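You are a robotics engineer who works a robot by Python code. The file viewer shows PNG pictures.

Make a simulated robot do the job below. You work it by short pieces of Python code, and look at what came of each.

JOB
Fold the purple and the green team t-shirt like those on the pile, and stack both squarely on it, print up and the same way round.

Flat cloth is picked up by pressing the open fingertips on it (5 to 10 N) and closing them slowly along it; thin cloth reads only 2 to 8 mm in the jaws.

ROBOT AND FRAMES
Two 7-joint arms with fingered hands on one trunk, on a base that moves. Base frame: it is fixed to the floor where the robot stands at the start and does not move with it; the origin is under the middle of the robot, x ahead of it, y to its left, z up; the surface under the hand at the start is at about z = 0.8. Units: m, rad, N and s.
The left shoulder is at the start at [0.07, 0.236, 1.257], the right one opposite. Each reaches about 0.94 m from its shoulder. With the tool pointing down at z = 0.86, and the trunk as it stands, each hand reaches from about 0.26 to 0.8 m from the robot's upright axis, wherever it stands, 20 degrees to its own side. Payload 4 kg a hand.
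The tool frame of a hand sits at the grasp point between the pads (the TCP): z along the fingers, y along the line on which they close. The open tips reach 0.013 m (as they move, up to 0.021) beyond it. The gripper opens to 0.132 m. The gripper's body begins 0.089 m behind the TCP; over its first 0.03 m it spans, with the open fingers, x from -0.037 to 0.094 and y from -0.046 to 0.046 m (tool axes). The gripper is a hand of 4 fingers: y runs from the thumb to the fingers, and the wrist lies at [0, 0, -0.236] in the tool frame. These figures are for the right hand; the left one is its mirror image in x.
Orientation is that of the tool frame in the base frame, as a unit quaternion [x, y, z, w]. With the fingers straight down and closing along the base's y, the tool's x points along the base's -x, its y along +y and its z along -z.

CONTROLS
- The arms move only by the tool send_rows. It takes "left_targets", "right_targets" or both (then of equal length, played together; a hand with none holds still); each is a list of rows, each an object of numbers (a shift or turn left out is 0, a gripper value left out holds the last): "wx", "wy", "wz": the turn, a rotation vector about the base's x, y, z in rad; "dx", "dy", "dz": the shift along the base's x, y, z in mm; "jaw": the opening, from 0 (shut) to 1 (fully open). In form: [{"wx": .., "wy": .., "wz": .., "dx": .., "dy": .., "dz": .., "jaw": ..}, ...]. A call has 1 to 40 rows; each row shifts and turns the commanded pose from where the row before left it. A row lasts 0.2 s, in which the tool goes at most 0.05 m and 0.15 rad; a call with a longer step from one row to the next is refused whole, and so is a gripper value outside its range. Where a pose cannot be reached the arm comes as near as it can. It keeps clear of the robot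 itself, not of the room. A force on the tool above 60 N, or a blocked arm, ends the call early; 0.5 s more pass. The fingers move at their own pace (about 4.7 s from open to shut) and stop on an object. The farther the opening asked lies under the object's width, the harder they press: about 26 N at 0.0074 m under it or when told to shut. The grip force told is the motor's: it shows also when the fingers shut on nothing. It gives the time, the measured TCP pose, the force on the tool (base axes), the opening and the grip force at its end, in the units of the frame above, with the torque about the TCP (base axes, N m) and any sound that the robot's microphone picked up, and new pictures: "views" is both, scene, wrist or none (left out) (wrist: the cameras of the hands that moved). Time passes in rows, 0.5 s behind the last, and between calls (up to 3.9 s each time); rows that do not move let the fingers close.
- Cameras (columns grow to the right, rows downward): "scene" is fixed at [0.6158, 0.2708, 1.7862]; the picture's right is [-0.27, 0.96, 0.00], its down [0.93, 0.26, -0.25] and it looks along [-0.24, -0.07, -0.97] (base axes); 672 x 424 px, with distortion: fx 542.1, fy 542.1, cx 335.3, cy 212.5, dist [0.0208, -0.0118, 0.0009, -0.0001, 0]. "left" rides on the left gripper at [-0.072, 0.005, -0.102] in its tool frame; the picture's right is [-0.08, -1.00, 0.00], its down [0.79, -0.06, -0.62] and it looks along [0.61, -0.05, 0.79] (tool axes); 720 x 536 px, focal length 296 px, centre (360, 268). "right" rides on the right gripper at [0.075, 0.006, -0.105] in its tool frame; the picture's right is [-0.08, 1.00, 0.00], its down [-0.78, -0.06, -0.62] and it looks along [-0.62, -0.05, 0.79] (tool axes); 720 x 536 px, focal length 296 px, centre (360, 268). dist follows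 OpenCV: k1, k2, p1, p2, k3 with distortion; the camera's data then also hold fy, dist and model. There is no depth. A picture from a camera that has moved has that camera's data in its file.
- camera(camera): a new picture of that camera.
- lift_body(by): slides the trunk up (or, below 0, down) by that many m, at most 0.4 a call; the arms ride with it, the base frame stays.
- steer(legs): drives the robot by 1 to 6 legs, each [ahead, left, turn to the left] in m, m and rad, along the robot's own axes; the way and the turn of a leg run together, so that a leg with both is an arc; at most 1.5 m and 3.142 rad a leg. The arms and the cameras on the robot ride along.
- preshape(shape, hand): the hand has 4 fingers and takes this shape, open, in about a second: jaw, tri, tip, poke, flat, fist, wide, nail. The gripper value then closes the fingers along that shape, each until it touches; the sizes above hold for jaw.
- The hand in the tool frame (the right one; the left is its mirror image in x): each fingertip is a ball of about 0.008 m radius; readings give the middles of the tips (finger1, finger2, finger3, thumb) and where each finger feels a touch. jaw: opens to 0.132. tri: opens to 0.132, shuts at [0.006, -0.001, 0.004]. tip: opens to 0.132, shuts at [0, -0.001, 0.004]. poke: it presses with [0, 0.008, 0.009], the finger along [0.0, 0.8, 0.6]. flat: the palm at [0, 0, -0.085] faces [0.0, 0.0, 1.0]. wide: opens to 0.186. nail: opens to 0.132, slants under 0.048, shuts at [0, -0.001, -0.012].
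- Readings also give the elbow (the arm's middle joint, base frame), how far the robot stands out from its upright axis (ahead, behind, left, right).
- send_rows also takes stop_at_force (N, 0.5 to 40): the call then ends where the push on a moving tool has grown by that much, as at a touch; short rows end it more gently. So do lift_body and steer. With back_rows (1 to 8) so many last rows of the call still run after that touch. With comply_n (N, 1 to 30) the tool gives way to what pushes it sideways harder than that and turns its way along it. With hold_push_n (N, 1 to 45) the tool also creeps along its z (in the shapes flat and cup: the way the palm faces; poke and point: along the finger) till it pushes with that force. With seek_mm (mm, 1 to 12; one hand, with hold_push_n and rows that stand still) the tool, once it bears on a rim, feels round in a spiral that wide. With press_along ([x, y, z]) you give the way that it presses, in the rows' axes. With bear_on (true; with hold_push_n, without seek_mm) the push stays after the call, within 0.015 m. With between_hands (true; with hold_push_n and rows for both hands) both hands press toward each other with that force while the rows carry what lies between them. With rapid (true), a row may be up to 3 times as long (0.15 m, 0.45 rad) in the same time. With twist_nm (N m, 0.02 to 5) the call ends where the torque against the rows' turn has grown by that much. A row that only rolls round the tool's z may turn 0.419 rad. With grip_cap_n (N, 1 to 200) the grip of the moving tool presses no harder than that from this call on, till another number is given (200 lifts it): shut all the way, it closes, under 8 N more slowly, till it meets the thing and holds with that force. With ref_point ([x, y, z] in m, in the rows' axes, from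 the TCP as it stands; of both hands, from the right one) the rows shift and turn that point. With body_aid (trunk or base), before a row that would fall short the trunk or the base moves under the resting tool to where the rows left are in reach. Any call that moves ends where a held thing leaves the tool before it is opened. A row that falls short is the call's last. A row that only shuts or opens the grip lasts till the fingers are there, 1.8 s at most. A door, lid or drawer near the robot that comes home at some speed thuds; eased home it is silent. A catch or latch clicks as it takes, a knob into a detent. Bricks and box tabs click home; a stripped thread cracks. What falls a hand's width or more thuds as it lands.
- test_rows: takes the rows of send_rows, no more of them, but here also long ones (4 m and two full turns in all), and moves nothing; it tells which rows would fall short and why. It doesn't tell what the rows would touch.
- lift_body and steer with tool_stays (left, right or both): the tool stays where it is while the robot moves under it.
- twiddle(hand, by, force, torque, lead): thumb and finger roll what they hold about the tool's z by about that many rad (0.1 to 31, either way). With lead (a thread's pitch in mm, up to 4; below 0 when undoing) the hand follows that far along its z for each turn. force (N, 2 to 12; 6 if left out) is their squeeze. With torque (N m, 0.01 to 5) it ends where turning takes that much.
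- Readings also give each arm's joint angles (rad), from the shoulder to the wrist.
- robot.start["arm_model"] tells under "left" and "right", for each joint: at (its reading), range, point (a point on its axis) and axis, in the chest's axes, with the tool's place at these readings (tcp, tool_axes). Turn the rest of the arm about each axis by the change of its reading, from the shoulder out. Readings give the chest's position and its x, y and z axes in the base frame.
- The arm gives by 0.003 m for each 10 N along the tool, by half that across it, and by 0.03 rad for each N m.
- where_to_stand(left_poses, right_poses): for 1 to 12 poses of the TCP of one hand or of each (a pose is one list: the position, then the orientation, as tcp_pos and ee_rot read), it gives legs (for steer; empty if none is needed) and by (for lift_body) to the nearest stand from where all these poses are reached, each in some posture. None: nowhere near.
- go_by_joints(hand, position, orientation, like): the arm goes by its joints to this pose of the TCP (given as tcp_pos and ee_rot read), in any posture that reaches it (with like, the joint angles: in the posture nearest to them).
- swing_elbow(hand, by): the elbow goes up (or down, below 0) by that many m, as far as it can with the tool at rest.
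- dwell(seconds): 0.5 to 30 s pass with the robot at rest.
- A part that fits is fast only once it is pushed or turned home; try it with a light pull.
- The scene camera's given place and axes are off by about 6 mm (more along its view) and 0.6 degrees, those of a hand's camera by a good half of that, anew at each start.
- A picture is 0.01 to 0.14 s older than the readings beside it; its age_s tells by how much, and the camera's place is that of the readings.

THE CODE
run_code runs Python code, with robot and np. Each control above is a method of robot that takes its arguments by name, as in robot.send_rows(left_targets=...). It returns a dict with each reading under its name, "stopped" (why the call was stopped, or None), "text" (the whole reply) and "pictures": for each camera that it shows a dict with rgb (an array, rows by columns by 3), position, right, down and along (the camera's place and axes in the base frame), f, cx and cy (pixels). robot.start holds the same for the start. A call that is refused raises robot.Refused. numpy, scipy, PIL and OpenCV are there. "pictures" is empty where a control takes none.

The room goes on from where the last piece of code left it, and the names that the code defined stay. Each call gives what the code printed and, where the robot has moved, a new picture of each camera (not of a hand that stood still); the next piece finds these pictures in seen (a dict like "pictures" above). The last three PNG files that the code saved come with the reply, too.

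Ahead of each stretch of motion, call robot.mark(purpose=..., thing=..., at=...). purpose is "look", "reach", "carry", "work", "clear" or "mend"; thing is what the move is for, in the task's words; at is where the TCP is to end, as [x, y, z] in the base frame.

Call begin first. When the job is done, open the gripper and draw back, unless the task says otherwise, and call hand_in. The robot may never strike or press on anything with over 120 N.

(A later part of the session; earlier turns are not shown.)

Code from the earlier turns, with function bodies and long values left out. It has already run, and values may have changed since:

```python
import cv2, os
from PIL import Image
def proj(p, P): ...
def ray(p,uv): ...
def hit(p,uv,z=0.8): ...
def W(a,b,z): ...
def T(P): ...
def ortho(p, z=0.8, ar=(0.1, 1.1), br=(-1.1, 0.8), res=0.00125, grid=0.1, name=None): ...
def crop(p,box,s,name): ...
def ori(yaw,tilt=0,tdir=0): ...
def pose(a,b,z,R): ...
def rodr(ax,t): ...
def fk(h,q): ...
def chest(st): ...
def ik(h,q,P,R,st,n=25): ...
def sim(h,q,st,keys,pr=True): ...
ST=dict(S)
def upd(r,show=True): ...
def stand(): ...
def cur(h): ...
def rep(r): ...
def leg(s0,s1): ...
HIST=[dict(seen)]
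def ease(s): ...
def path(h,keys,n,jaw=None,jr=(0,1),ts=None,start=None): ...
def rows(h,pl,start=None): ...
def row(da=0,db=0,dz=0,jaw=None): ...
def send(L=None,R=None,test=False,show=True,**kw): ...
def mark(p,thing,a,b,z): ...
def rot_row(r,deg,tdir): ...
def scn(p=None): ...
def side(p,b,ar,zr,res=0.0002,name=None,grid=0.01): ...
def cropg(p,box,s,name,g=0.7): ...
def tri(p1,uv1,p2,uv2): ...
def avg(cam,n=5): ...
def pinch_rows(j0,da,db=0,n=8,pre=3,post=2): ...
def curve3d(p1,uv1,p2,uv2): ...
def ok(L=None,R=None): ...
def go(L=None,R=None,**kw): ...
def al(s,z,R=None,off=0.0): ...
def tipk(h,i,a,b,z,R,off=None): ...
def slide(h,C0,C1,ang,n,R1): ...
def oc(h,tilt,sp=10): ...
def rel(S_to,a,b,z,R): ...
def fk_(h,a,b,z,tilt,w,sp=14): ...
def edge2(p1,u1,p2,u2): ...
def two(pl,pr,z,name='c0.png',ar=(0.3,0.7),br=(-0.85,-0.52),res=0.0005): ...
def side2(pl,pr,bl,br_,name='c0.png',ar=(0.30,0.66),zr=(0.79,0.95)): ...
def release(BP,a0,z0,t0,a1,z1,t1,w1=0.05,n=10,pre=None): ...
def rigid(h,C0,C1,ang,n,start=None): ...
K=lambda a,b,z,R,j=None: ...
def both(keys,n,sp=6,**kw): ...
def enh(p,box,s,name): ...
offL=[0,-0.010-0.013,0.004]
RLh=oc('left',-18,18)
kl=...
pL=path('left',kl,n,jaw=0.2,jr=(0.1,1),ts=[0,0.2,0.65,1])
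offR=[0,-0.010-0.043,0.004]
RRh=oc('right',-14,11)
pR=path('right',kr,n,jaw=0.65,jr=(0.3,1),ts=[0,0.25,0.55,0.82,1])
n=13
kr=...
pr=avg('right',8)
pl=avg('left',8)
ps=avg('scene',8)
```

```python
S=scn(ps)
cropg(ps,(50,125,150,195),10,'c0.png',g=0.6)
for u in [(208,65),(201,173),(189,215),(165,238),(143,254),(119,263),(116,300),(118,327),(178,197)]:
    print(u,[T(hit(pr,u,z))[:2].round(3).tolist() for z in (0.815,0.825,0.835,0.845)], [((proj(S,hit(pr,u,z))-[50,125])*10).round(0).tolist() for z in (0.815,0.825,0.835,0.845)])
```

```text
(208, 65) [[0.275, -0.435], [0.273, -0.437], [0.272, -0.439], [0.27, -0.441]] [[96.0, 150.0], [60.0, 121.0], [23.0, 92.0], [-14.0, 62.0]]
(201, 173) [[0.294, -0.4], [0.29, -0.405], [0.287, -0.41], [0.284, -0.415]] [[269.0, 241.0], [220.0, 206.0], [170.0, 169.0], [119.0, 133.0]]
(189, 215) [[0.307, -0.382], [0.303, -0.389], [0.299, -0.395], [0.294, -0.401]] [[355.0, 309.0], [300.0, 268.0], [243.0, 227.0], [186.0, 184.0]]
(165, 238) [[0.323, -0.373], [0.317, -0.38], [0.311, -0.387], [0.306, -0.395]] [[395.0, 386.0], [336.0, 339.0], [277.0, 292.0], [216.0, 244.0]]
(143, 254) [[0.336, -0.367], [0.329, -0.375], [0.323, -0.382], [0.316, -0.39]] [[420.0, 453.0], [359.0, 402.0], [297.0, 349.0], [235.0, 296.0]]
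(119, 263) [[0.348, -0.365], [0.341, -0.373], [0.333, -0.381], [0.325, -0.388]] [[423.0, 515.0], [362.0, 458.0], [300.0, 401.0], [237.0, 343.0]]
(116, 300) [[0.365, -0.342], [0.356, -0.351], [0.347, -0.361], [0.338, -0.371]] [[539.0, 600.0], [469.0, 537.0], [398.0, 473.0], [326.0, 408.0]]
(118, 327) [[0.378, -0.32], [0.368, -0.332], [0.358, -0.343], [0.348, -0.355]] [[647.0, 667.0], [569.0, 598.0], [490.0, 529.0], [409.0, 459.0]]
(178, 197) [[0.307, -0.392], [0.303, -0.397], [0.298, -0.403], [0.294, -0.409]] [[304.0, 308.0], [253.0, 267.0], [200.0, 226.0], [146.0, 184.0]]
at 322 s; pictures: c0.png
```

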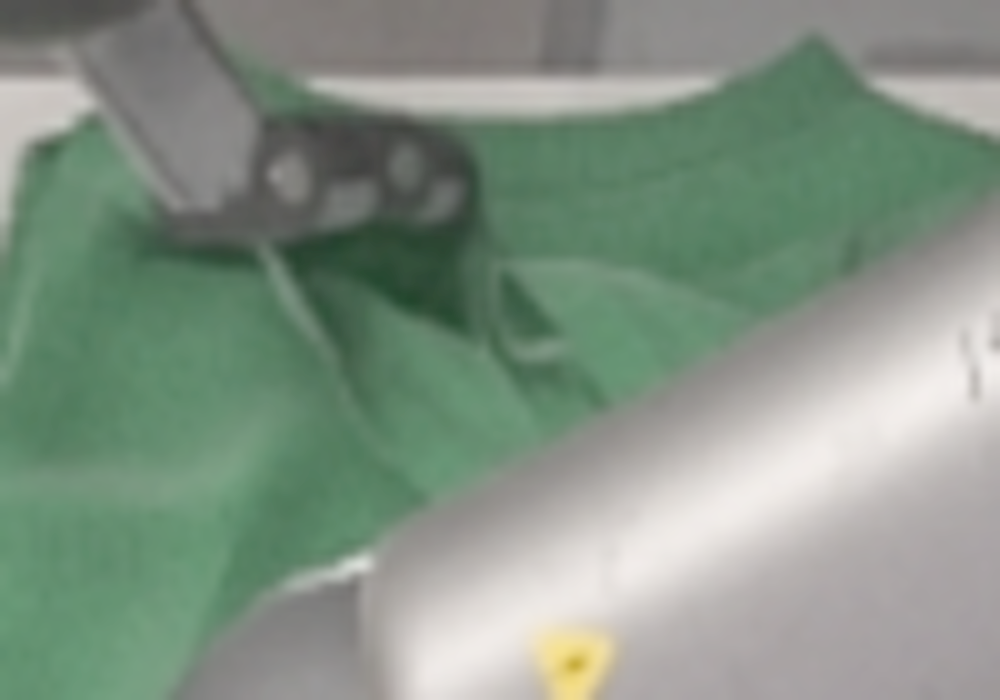

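```python
n=15
RRh=oc('right',-16,15)
kr=[tipk('right',3,0.290,-0.375,0.850,oc('right',-14,12)),tipk('right',3,0.318,-0.422,0.848,RRh),tipk('right',3,0.320,-0.425,0.8175,RRh)]
pR=path('right',kr,n,ts=[0,0.18,0.6,1])
offL=[0,-0.010-0.043,0.004]; RLh=oc('left',-16,17)
kl=[tipk('left',3,0.442,-0.312,0.850,oc('left',-18,18)),tipk('left',3,0.405,-0.335,0.862,RLh,off=[0,-0.04,0.004]),tipk('left',3,0.377,-0.346,0.846,RLh,off=offL),tipk('left',3,0.375,-0.346,0.8245,RLh,off=offL)]
pL=path('left',kl,n,jaw=0.65,jr=(0.2,1),ts=[0,0.22,0.52,0.8,1])
mark('work','green t-shirt: smooth the hem',*kl[-1][:3])
r=go(pL,pR)
pr=avg('right',8); pl=avg('left',8)
enh(pr,(60,150,400,420),3,'c1.png'); enh(pl,(260,60,560,380),3.3,'c2.png')
for h in ['left','right']:
    P,R=cur(h); print(h,[T(P+R.apply(t)).round(4) for t in ST[h+'_fingertips']])
```

```text
t 325.8 stopped: None stand [ 0.031 -0.388 -0.216  0.   ]
  left [ 0.325  -0.3452  0.8415] yaw -180 z [-0.27 -0.29 -0.92] F [-0.5  1.   0.7] w 0.082 g 0.2 q [ 1.52  0.58 -1.97  2.2  -0.94 -0.01  0.01] elb [0.4  0.01 1.23]
  right [ 0.2708 -0.4272  0.8366] yaw -180 z [-0.26  0.26 -0.93] F [ 0.3 -0.5  1.8] w 0.0828 g 0.1 q [ 1.5   0.5  -2.01  2.32 -0.94 -0.14  0.15] elb [ 0.41 -0.77  1.22]
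left [array([ 0.2736, -0.3248,  0.8445]), array([ 0.2746, -0.3469,  0.8505]), array([ 0.2762, -0.3688,  0.858 ]), array([ 0.3734, -0.3463,  0.8228])]
right [array([ 0.2194, -0.4479,  0.8406]), array([ 0.2219, -0.4258,  0.8446]), array([ 0.2226, -0.4037,  0.852 ]), array([ 0.3202, -0.4253,  0.8181])]
at 326 s; pictures: scene, right, left, c1.png, c2.png
```

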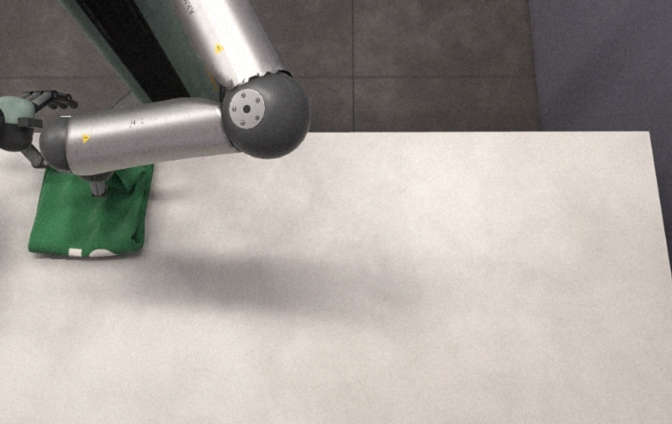

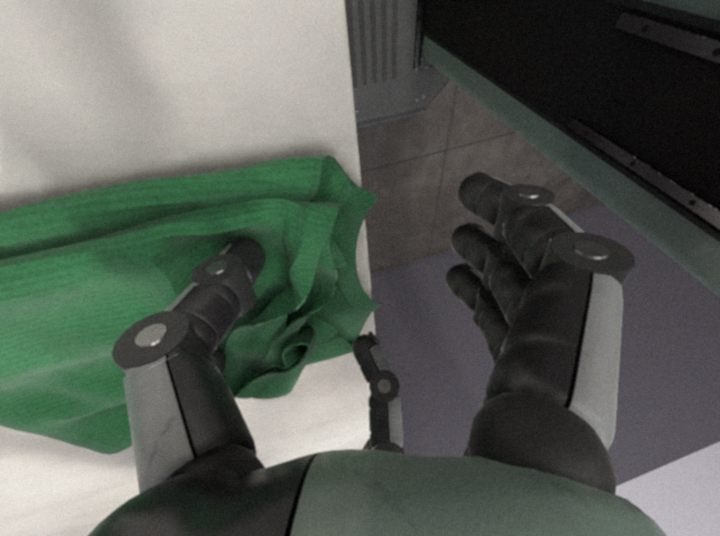

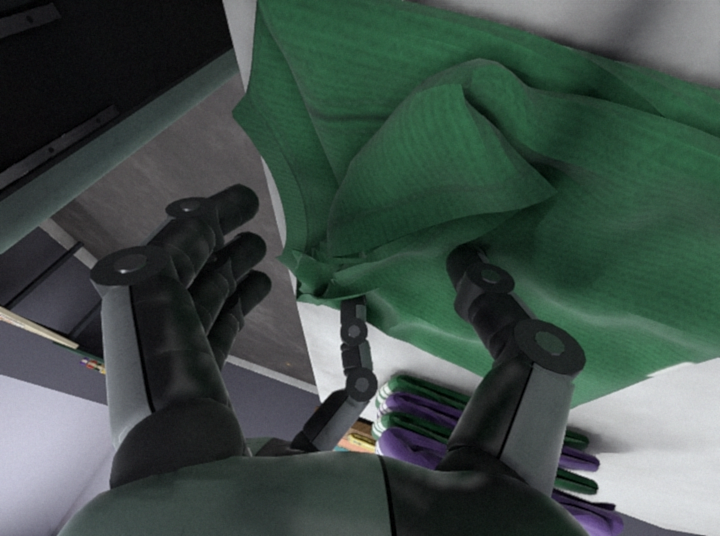

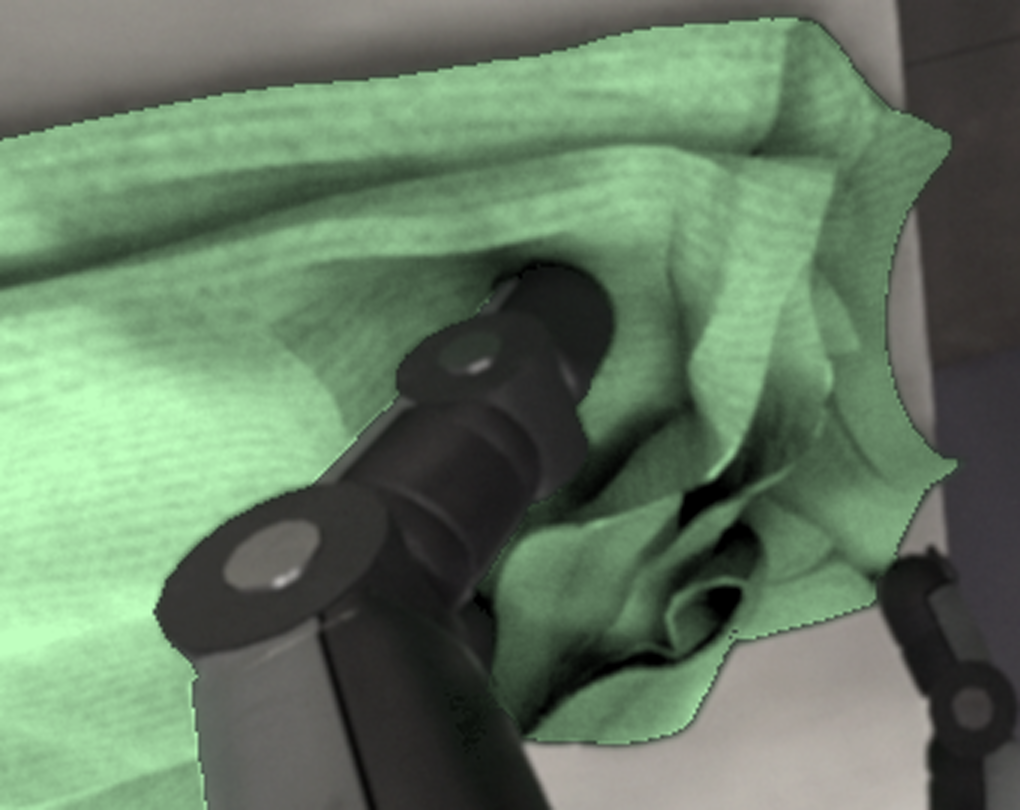

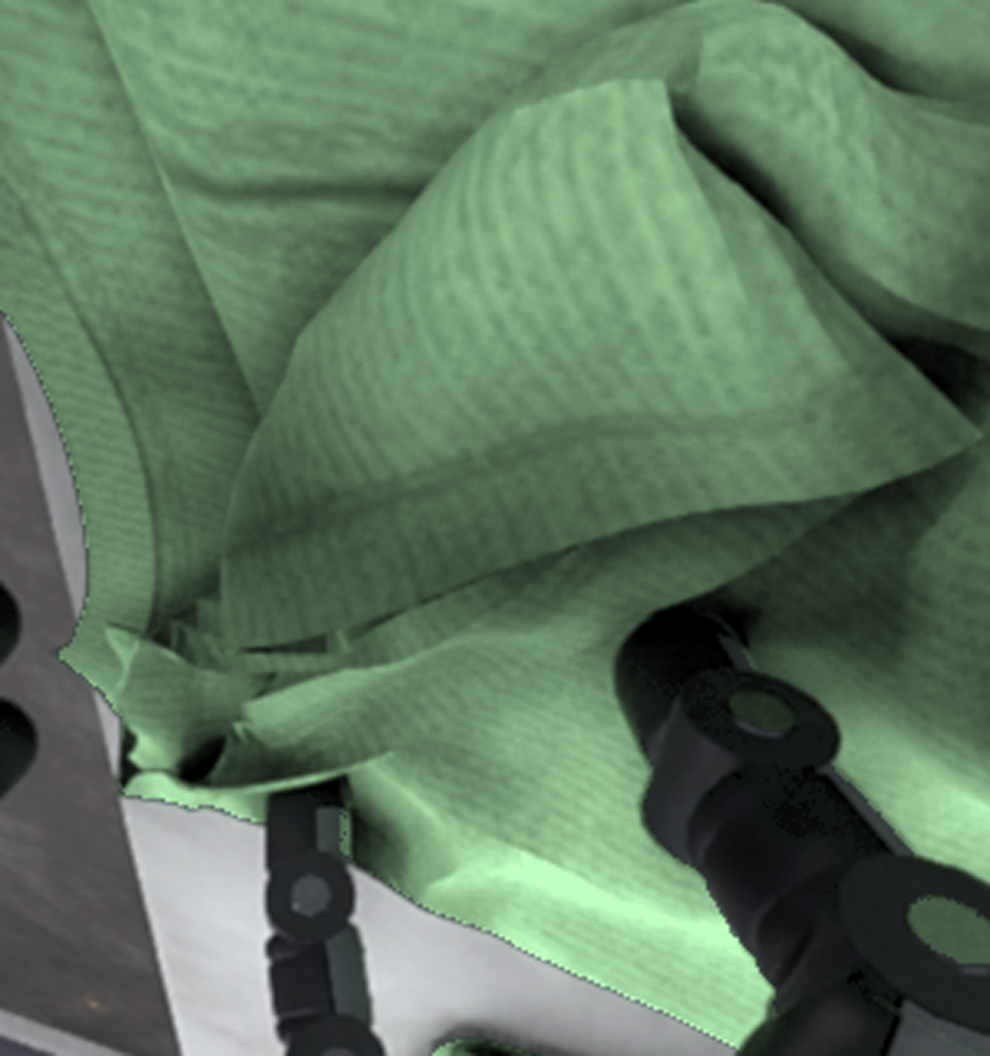

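```python
n=15
kl=[tipk('left',3,0.353,-0.332,0.8235,RLh),tipk('left',3,0.336,-0.318,0.837,oc('left',-15,15)),tipk('left',3,0.311,-0.303,0.847,oc('left',-14,13)),tipk('left',3,0.286,-0.296,0.837,oc('left',-14,11))]
r=go(rows('left',path('left',kl,n)),[row(dz=-0.001)]+[row()]*(n-1))
pr=avg('right',8); pl=avg('left',8); ps=avg('scene',8)
enh(pr,(60,150,400,420),3,'c1.png'); enh(pl,(380,110,720,420),3,'c2.png')
ortho(scn(ps),z=0.822,ar=(0.2,0.6),br=(-0.55,-0.2),res=0.0005,grid=0.05,name='c0.png')
```

```text
t 329.2 stopped: None stand [ 0.031 -0.388 -0.216 -0.001]
  left [ 0.2366 -0.2956  0.8547] yaw 180 z [-0.24 -0.19 -0.95] F [-0.6  1.   0. ] w 0.085 g 0.1 q [ 1.54  0.6  -2.03  2.52 -1.03 -0.21  0.24] elb [0.4  0.02 1.23]
  right [ 0.2709 -0.4272  0.8357] yaw -180 z [-0.26  0.26 -0.93] F [ 0.3 -0.3  2.3] w 0.0856 g 0.1 q [ 1.5   0.5  -2.01  2.32 -0.94 -0.14  0.15] elb [ 0.41 -0.77  1.22]
at 329 s; pictures: scene, right, left, c1.png, c2.png, c0.png
```

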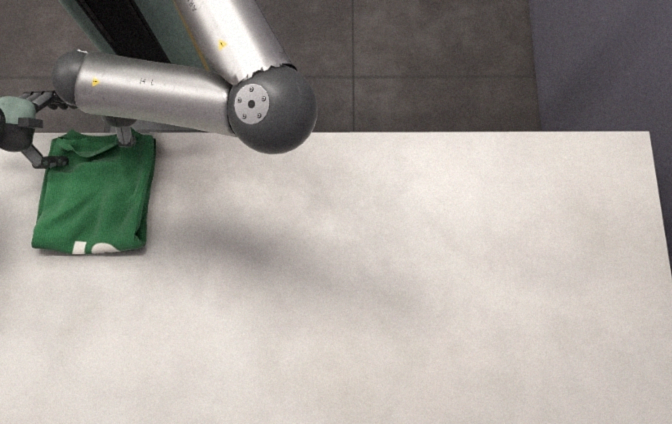

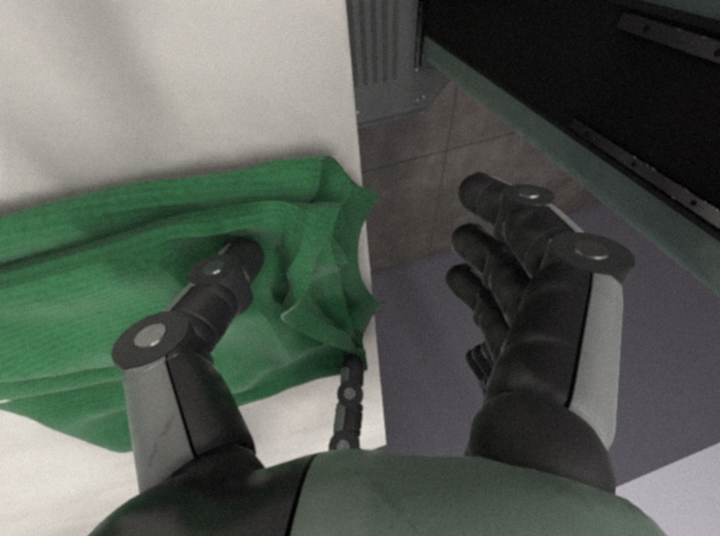

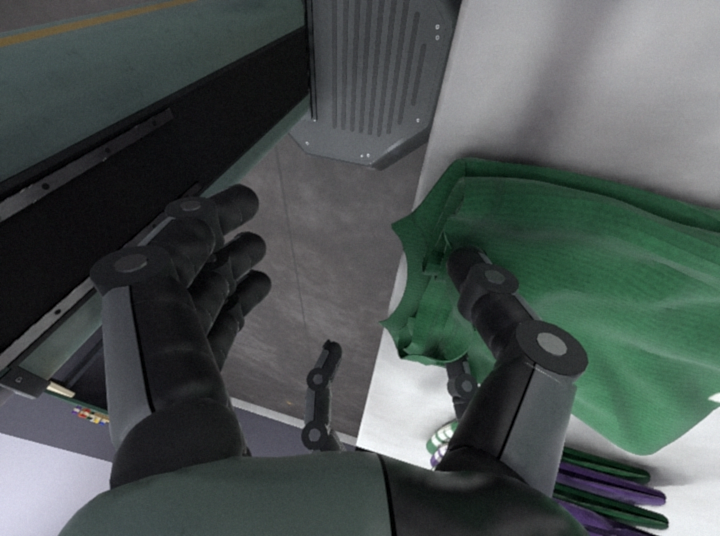

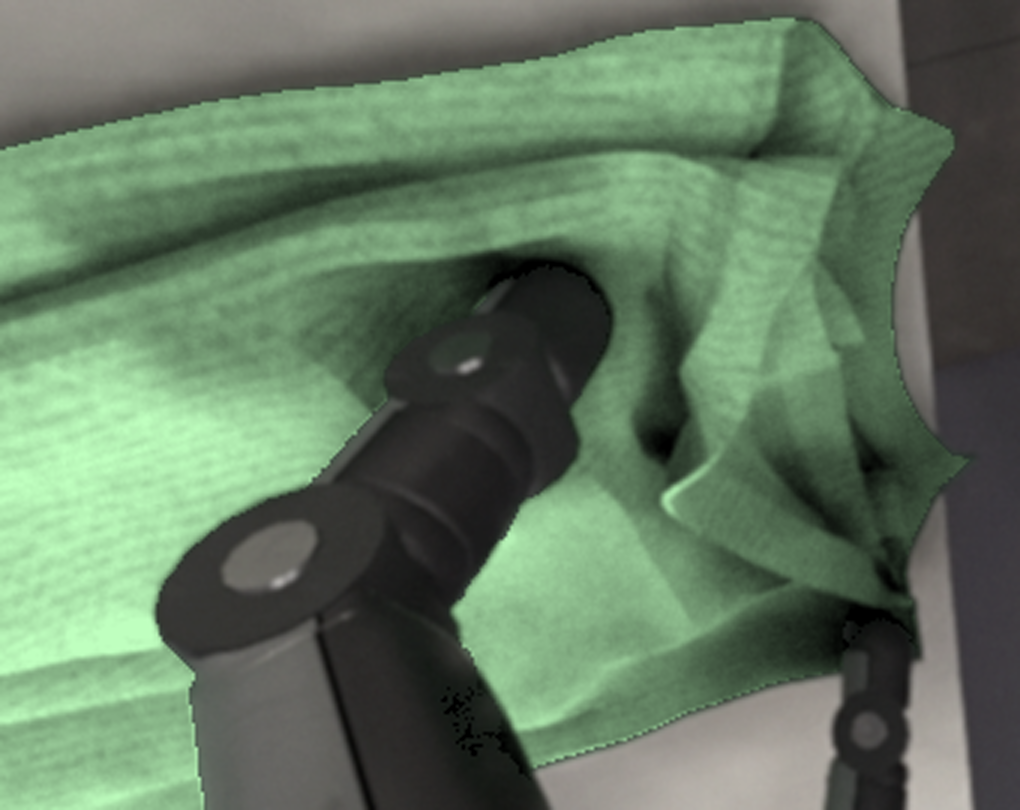

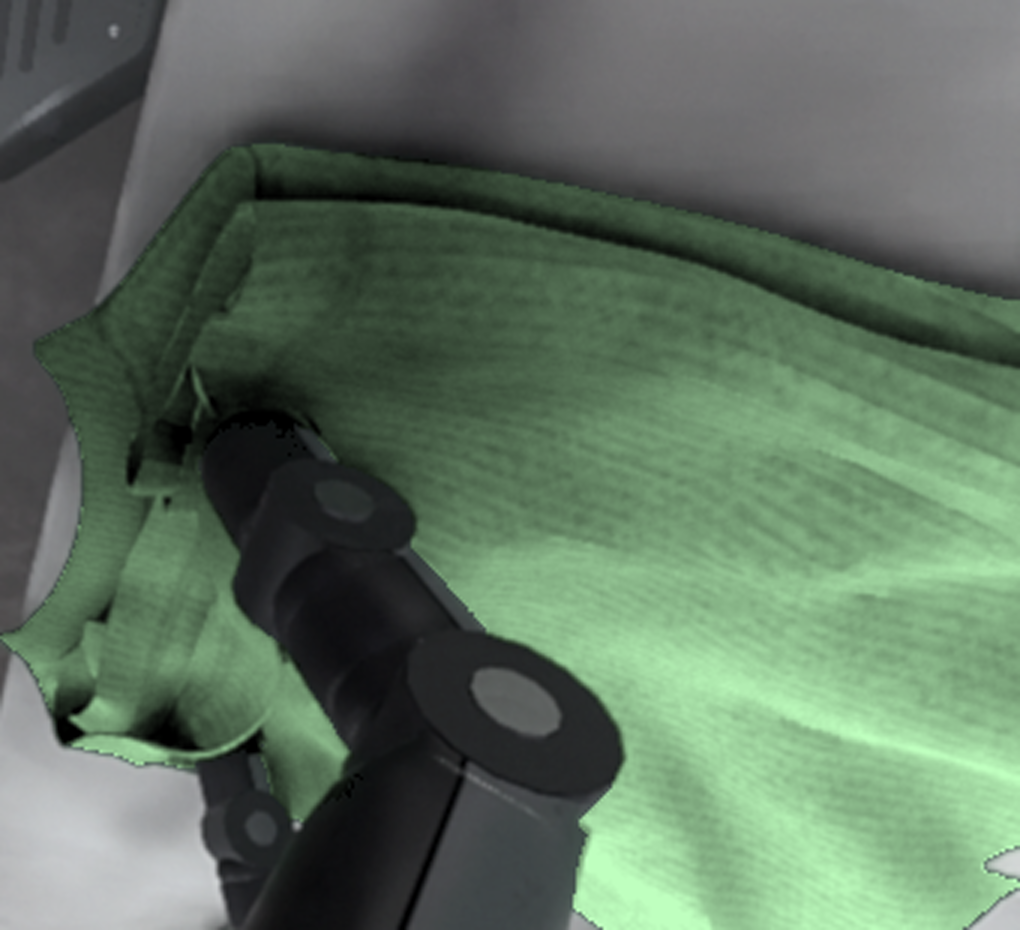

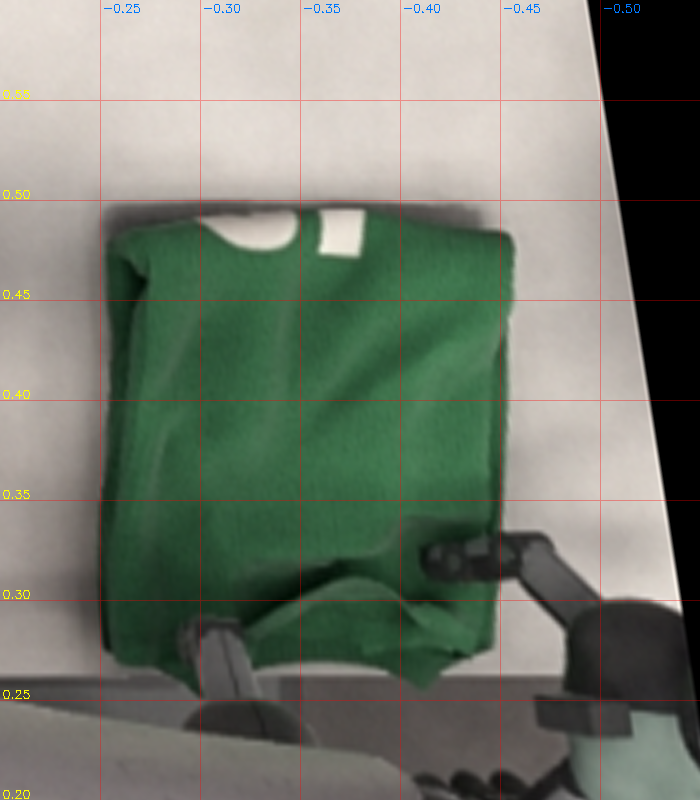

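```python
n=11
RLh=oc('left',-14,14); RRh=oc('right',-14,14)
kl=[tipk('left',3,0.288,-0.296,0.852,oc('left',-14,11)),tipk('left',3,0.375,-0.299,0.852,RLh),tipk('left',3,0.38,-0.300,0.8195,RLh)]
pL=path('left',kl,n,ts=[0,0.15,0.68,1])
kr=[tipk('right',3,0.324,-0.422,0.842,oc('right',-16,15)),tipk('right',3,0.333,-0.388,0.842,RRh),tipk('right',3,0.328,-0.382,0.830,RRh)]
pR=path('right',kr,n,ts=[0,0.3,0.7,1])
kr=[tipk('right',3,0.303,-0.381,0.830,RRh),tipk('right',3,0.284,-0.380,0.832,RRh),tipk('right',3,0.274,-0.380,0.825,RRh)]
pR+=path('right',kr,8,start=pR[-1][:2]); pL+=[pL[-1]]*8
r=go(pL,pR)
pr=avg('right',8); pl=avg('left',8); ps=avg('scene',8)
enh(pr,(20,20,400,400),2.7,'c1.png'); enh(pl,(180,110,520,420),3,'c2.png')
ortho(scn(ps),z=0.822,ar=(0.2,0.6),br=(-0.55,-0.2),res=0.0005,grid=0.05,name='c0.png')
```

```text
t 333.6 stopped: None stand [ 0.031 -0.388 -0.216 -0.   ]
  left [ 0.3307 -0.2992  0.8354] yaw 180 z [-0.23 -0.24 -0.94] F [-0.7  1.1  2.8] w 0.0852 g 0.1 q [ 1.31  0.72 -1.72  2.23 -1.21 -0.09 -0.1 ] elb [0.37 0.05 1.18]
  right [ 0.2238 -0.3801  0.8411] yaw 180 z [-0.24  0.24 -0.94] F [ 0.1 -0.4  1. ] w 0.0856 g 0.1 q [ 1.47  0.27 -1.98  2.36 -0.98 -0.26  0.41] elb [ 0.44 -0.69  1.21]
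at 334 s; pictures: scene, right, left, c1.png, c2.png, c0.png
```

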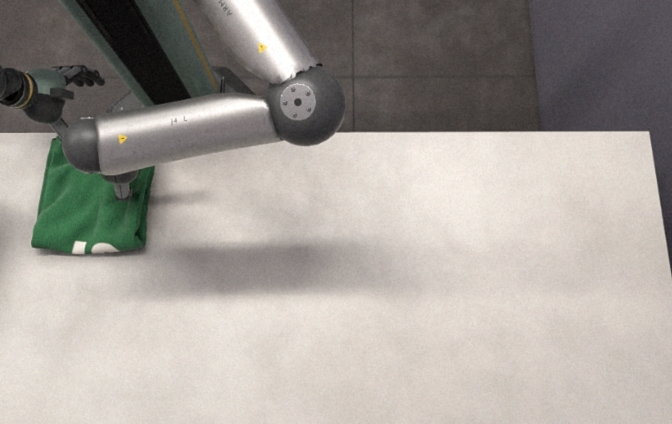

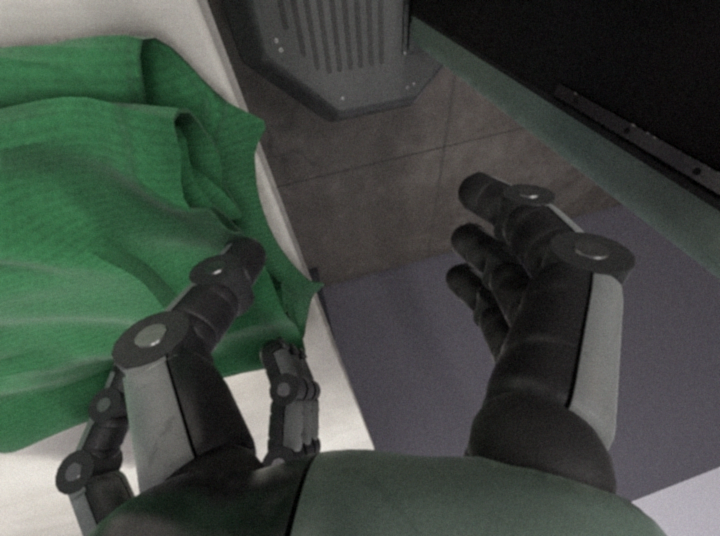

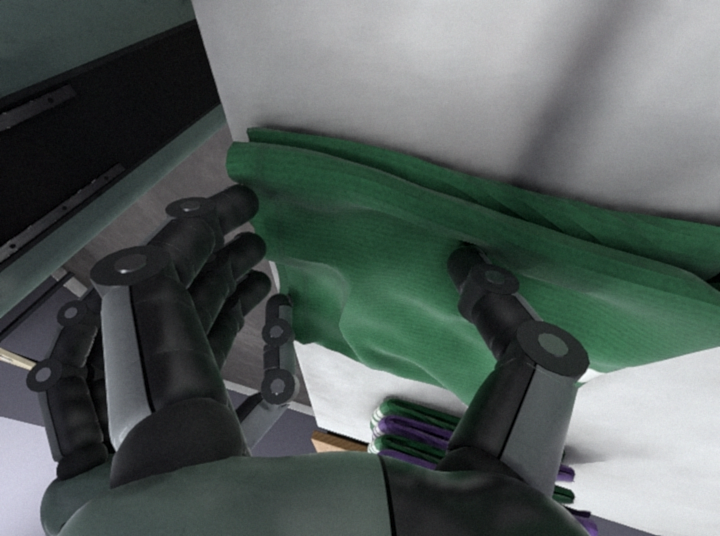

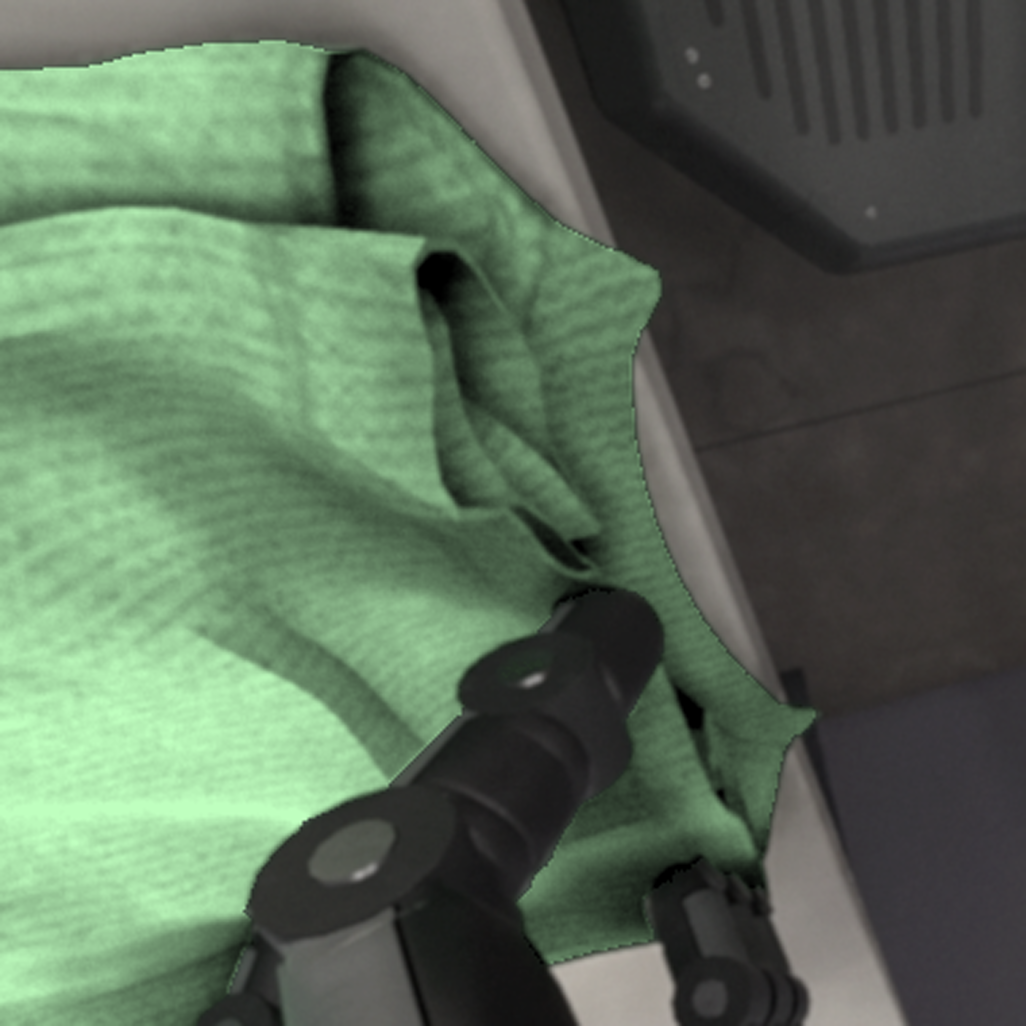

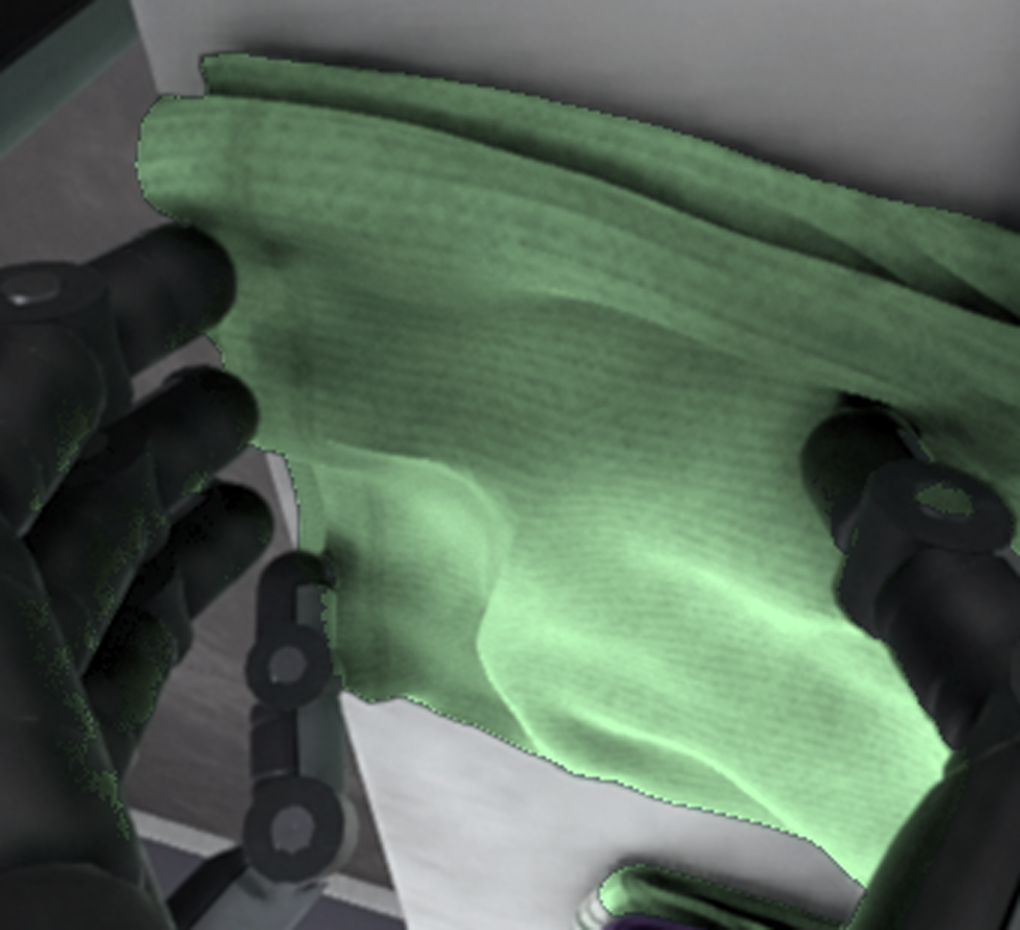

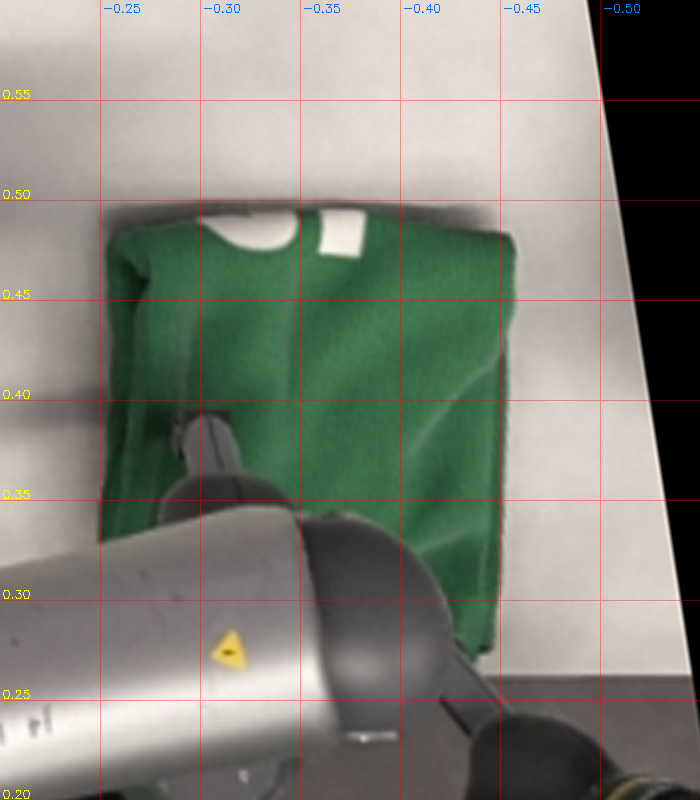

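```python
for u in [(207,0),(240,85),(290,205),(345,360),(376,448)]: print('R',T(hit(pr,u,0.801)).round(4))
for u in [(191,0),(225,120),(296,340),(316,452)]: print('L',T(hit(pl,u,0.801)).round(4))
S=scn(ps)
for u in [(20,132),(200,132),(400,131.5),(640,131)]: print('S',T(hit(S,u,0.801)).round(4))
print('tips',T(hit(pr,(264,121),0.804)).round(4),T(hit(pr,(323,284),0.804)).round(4),'shoulders',T(hit(pr,(152,38),0.808)).round(4),T(hit(pl,(248,128),0.808)).round(4))
Image.fromarray(np.hstack([HIST[i]['right']['rgb'] for i in (-1,)])).save('c0.png')
for i,hh in enumerate(HIST):
    print(i,T(hh['right']['position']).round(3),T(hh['left']['position']).round(3))
```

```text
R [ 0.2525 -0.461   0.801 ]
R [ 0.2519 -0.4382  0.801 ]
R [ 0.2489 -0.3828  0.801 ]
R [ 0.2468 -0.1687  0.801 ]
R [0.2401 0.5624 0.801 ]
L [ 0.2577 -0.2302  0.801 ]
L [ 0.2576 -0.2704  0.801 ]
L [ 0.2674 -0.4945  0.801 ]
L [ 0.2417 -1.4617  0.801 ]
S [ 0.2529 -0.5206  0.801 ]
S [ 0.2528 -0.1735  0.801 ]
S [0.2521 0.2153 0.801 ]
S [0.2522 0.6796 0.801 ]
tips [ 0.2477 -0.426   0.804 ] [ 0.2448 -0.3153  0.804 ] shoulders [ 0.27  -0.456  0.808] [ 0.273  -0.2677  0.808 ]
0 [ 0.336 -0.044  1.234] [0.469 0.284 1.001]
1 [0.395 0.161 1.235] [0.386 0.515 1.002]
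2 [0.395 0.164 1.235] [0.37  0.512 0.916]
3 [0.475 0.03  0.946] [0.415 0.511 0.988]
4 [0.451 0.034 0.919] [0.414 0.511 0.988]
5 [0.531 0.031 0.934] [0.526 0.511 1.01 ]
6 [0.541 0.03  0.927] [0.614 0.508 0.926]
7 [0.588 0.027 0.936] [0.597 0.505 0.921]
8 [0.638 0.027 0.94 ] [0.706 0.502 0.936]
9 [0.454 0.025 0.922] [0.477 0.507 0.924]
10 [0.454 0.026 0.922] [0.546 0.494 0.937]
11 [0.489 0.026 0.924] [0.544 0.494 0.921]
12 [0.488 0.024 0.924] [0.687 0.507 0.918]
13 [0.623 0.086 0.973] [0.544 0.51  0.996]
14 [0.622 0.087 0.973] [0.49  0.511 1.002]
15 [0.552 0.125 0.932] [0.489 0.511 1.002]
16 [0.533 0.187 0.936] [0.489 0.511 1.002]
17 [0.544 0.054 0.943] [0.489 0.511 1.002]
18 [0.514 0.036 0.926] [0.419 0.511 0.94 ]
19 [0.514 0.036 0.926] [0.412 0.483 0.928]
20 [0.405 0.099 0.922] [0.477 0.422 0.908]
21 [0.405 0.119 0.919] [0.477 0.422 0.908]
22 [ 0.366 -0.036  1.074] [0.437 0.175 0.908]
23 [0.367 0.028 1.105] [0.439 0.196 0.886]
24 [0.328 0.261 0.96 ] [0.396 0.55  0.978]
25 [0.33  0.248 0.958] [0.396 0.55  0.978]
26 [0.367 0.037 0.919] [0.33  0.244 1.005]
27 [0.366 0.04  0.918] [0.319 0.262 0.976]
28 [0.366 0.04  0.914] [0.469 0.368 0.936]
29 [0.366 0.042 0.912] [0.326 0.331 0.945]
30 [0.457 0.095 0.92 ] [0.264 0.256 0.935]
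31 [0.031 0.002 0.965] [0.032 0.346 0.964]
32 [0.175 0.023 0.836] [0.178 0.34  0.834]
33 [0.164 0.024 0.863] [0.167 0.34  0.861]
34 [0.284 0.024 1.173] [0.286 0.339 1.168]
35 [ 0.344 -0.844  1.172] [ 0.351 -0.528  1.168]
36 [ 0.361 -0.828  1.162] [ 0.36  -0.513  1.159]
37 [ 0.464 -0.825  1.114] [ 0.465 -0.509  1.111]
38 [ 0.598 -0.825  0.977] [ 0.599 -0.511  0.974]
39 [ 0.608 -0.825  0.991] [ 0.607 -0.508  0.988]
40 [ 0.528 -0.801  1.124] [ 0.499 -0.48   1.121]
41 [ 0.461 -0.385  1.003] [ 0.348 -0.036  0.952]
42 [ 0.461 -0.385  1.002] [ 0.371 -0.037  0.917]
43 [ 0.461 -0.384  1.003] [ 0.528 -0.03   1.   ]
44 [ 0.461 -0.384  1.003] [ 0.538 -0.043  1.014]
at 334 s; pictures: c0.png
```

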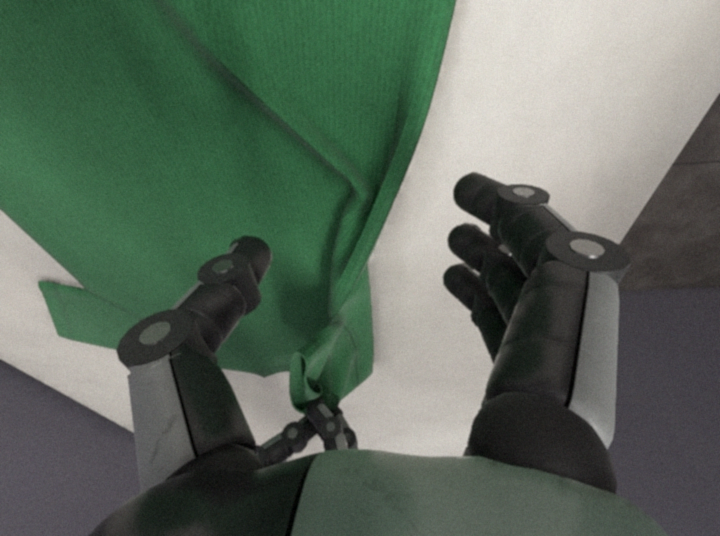

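```python
n=11
kr=[tipk('right',3,0.275,-0.382,0.846,RRh),tipk('right',3,0.375,-0.412,0.852,RRh),tipk('right',3,0.38,-0.414,0.8185,RRh)]
mark('reach','green t-shirt',*kr[-1][:3])
r=go(R=path('right',kr,n,ts=[0,0.17,0.68,1]))
n=9; C0=(0.373,-0.358); C1=(0.314,-0.360)
pL=slide('left',C0,C1,2.0,n,cur('left')[1]); pR=slide('right',C0,C1,2.0,n,cur('right')[1])
mark('work','green t-shirt: slide the collar end over the table edge',*T(pR[-1][0]))
r=go([row()]*2+rows('left',pL),[row()]*2+rows('right',pR),hold_push_n=4,press_along=[0,0,-1])
pr=avg('right',6); pl=avg('left',6); ps=avg('scene',8)
ortho(scn(ps),z=0.815,ar=(0.15,0.55),br=(-0.55,-0.2),res=0.0005,grid=0.05,name='c0.png')
Image.fromarray(np.vstack([np.hstack([HIST[i]['left']['rgb'],HIST[i]['right']['rgb']]) for i in (30,31)])).save('c1.png')
Image.fromarray(np.vstack([np.hstack([HIST[i]['left']['rgb'],HIST[i]['right']['rgb']]) for i in (32,33)])).save('c2.png')
```

```text
t 336.8 stopped: None stand [ 0.031 -0.388 -0.216  0.   ]
  left [ 0.3305 -0.2992  0.8354] yaw 180 z [-0.23 -0.24 -0.94] F [-0.3  1.3  3.3] w 0.0854 g 0.1 q [ 1.31  0.72 -1.72  2.23 -1.2  -0.09 -0.1 ] elb [0.37 0.05 1.18]
  right [ 0.3316 -0.4156  0.8356] yaw -180 z [-0.23  0.24 -0.94] F [-0.  -0.4  1.7] w 0.0856 g 0.0 q [ 1.54  0.46 -1.98  2.16 -0.96 -0.04  0.08] elb [ 0.42 -0.75  1.23]
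t 339.4 stopped: None stand [ 0.031 -0.388 -0.216  0.   ]
  left [ 0.2704 -0.301   0.8347] yaw 180 z [-0.23 -0.24 -0.94] F [0.8 1.5 4.5] w 0.085 g 0.0 q [ 1.26  0.72 -1.75  2.39 -1.21 -0.22  0.04] elb [0.37 0.05 1.16]
  right [ 0.2739 -0.4177  0.8333] yaw -180 z [-0.23  0.23 -0.94] F [ 0.8 -0.   3.6] w 0.0856 g 0.1 q [ 1.49  0.44 -2.    2.3  -0.97 -0.18  0.2 ] elb [ 0.42 -0.75  1.22]
at 340 s; pictures: scene, right, left, c0.png, c1.png, c2.png
```

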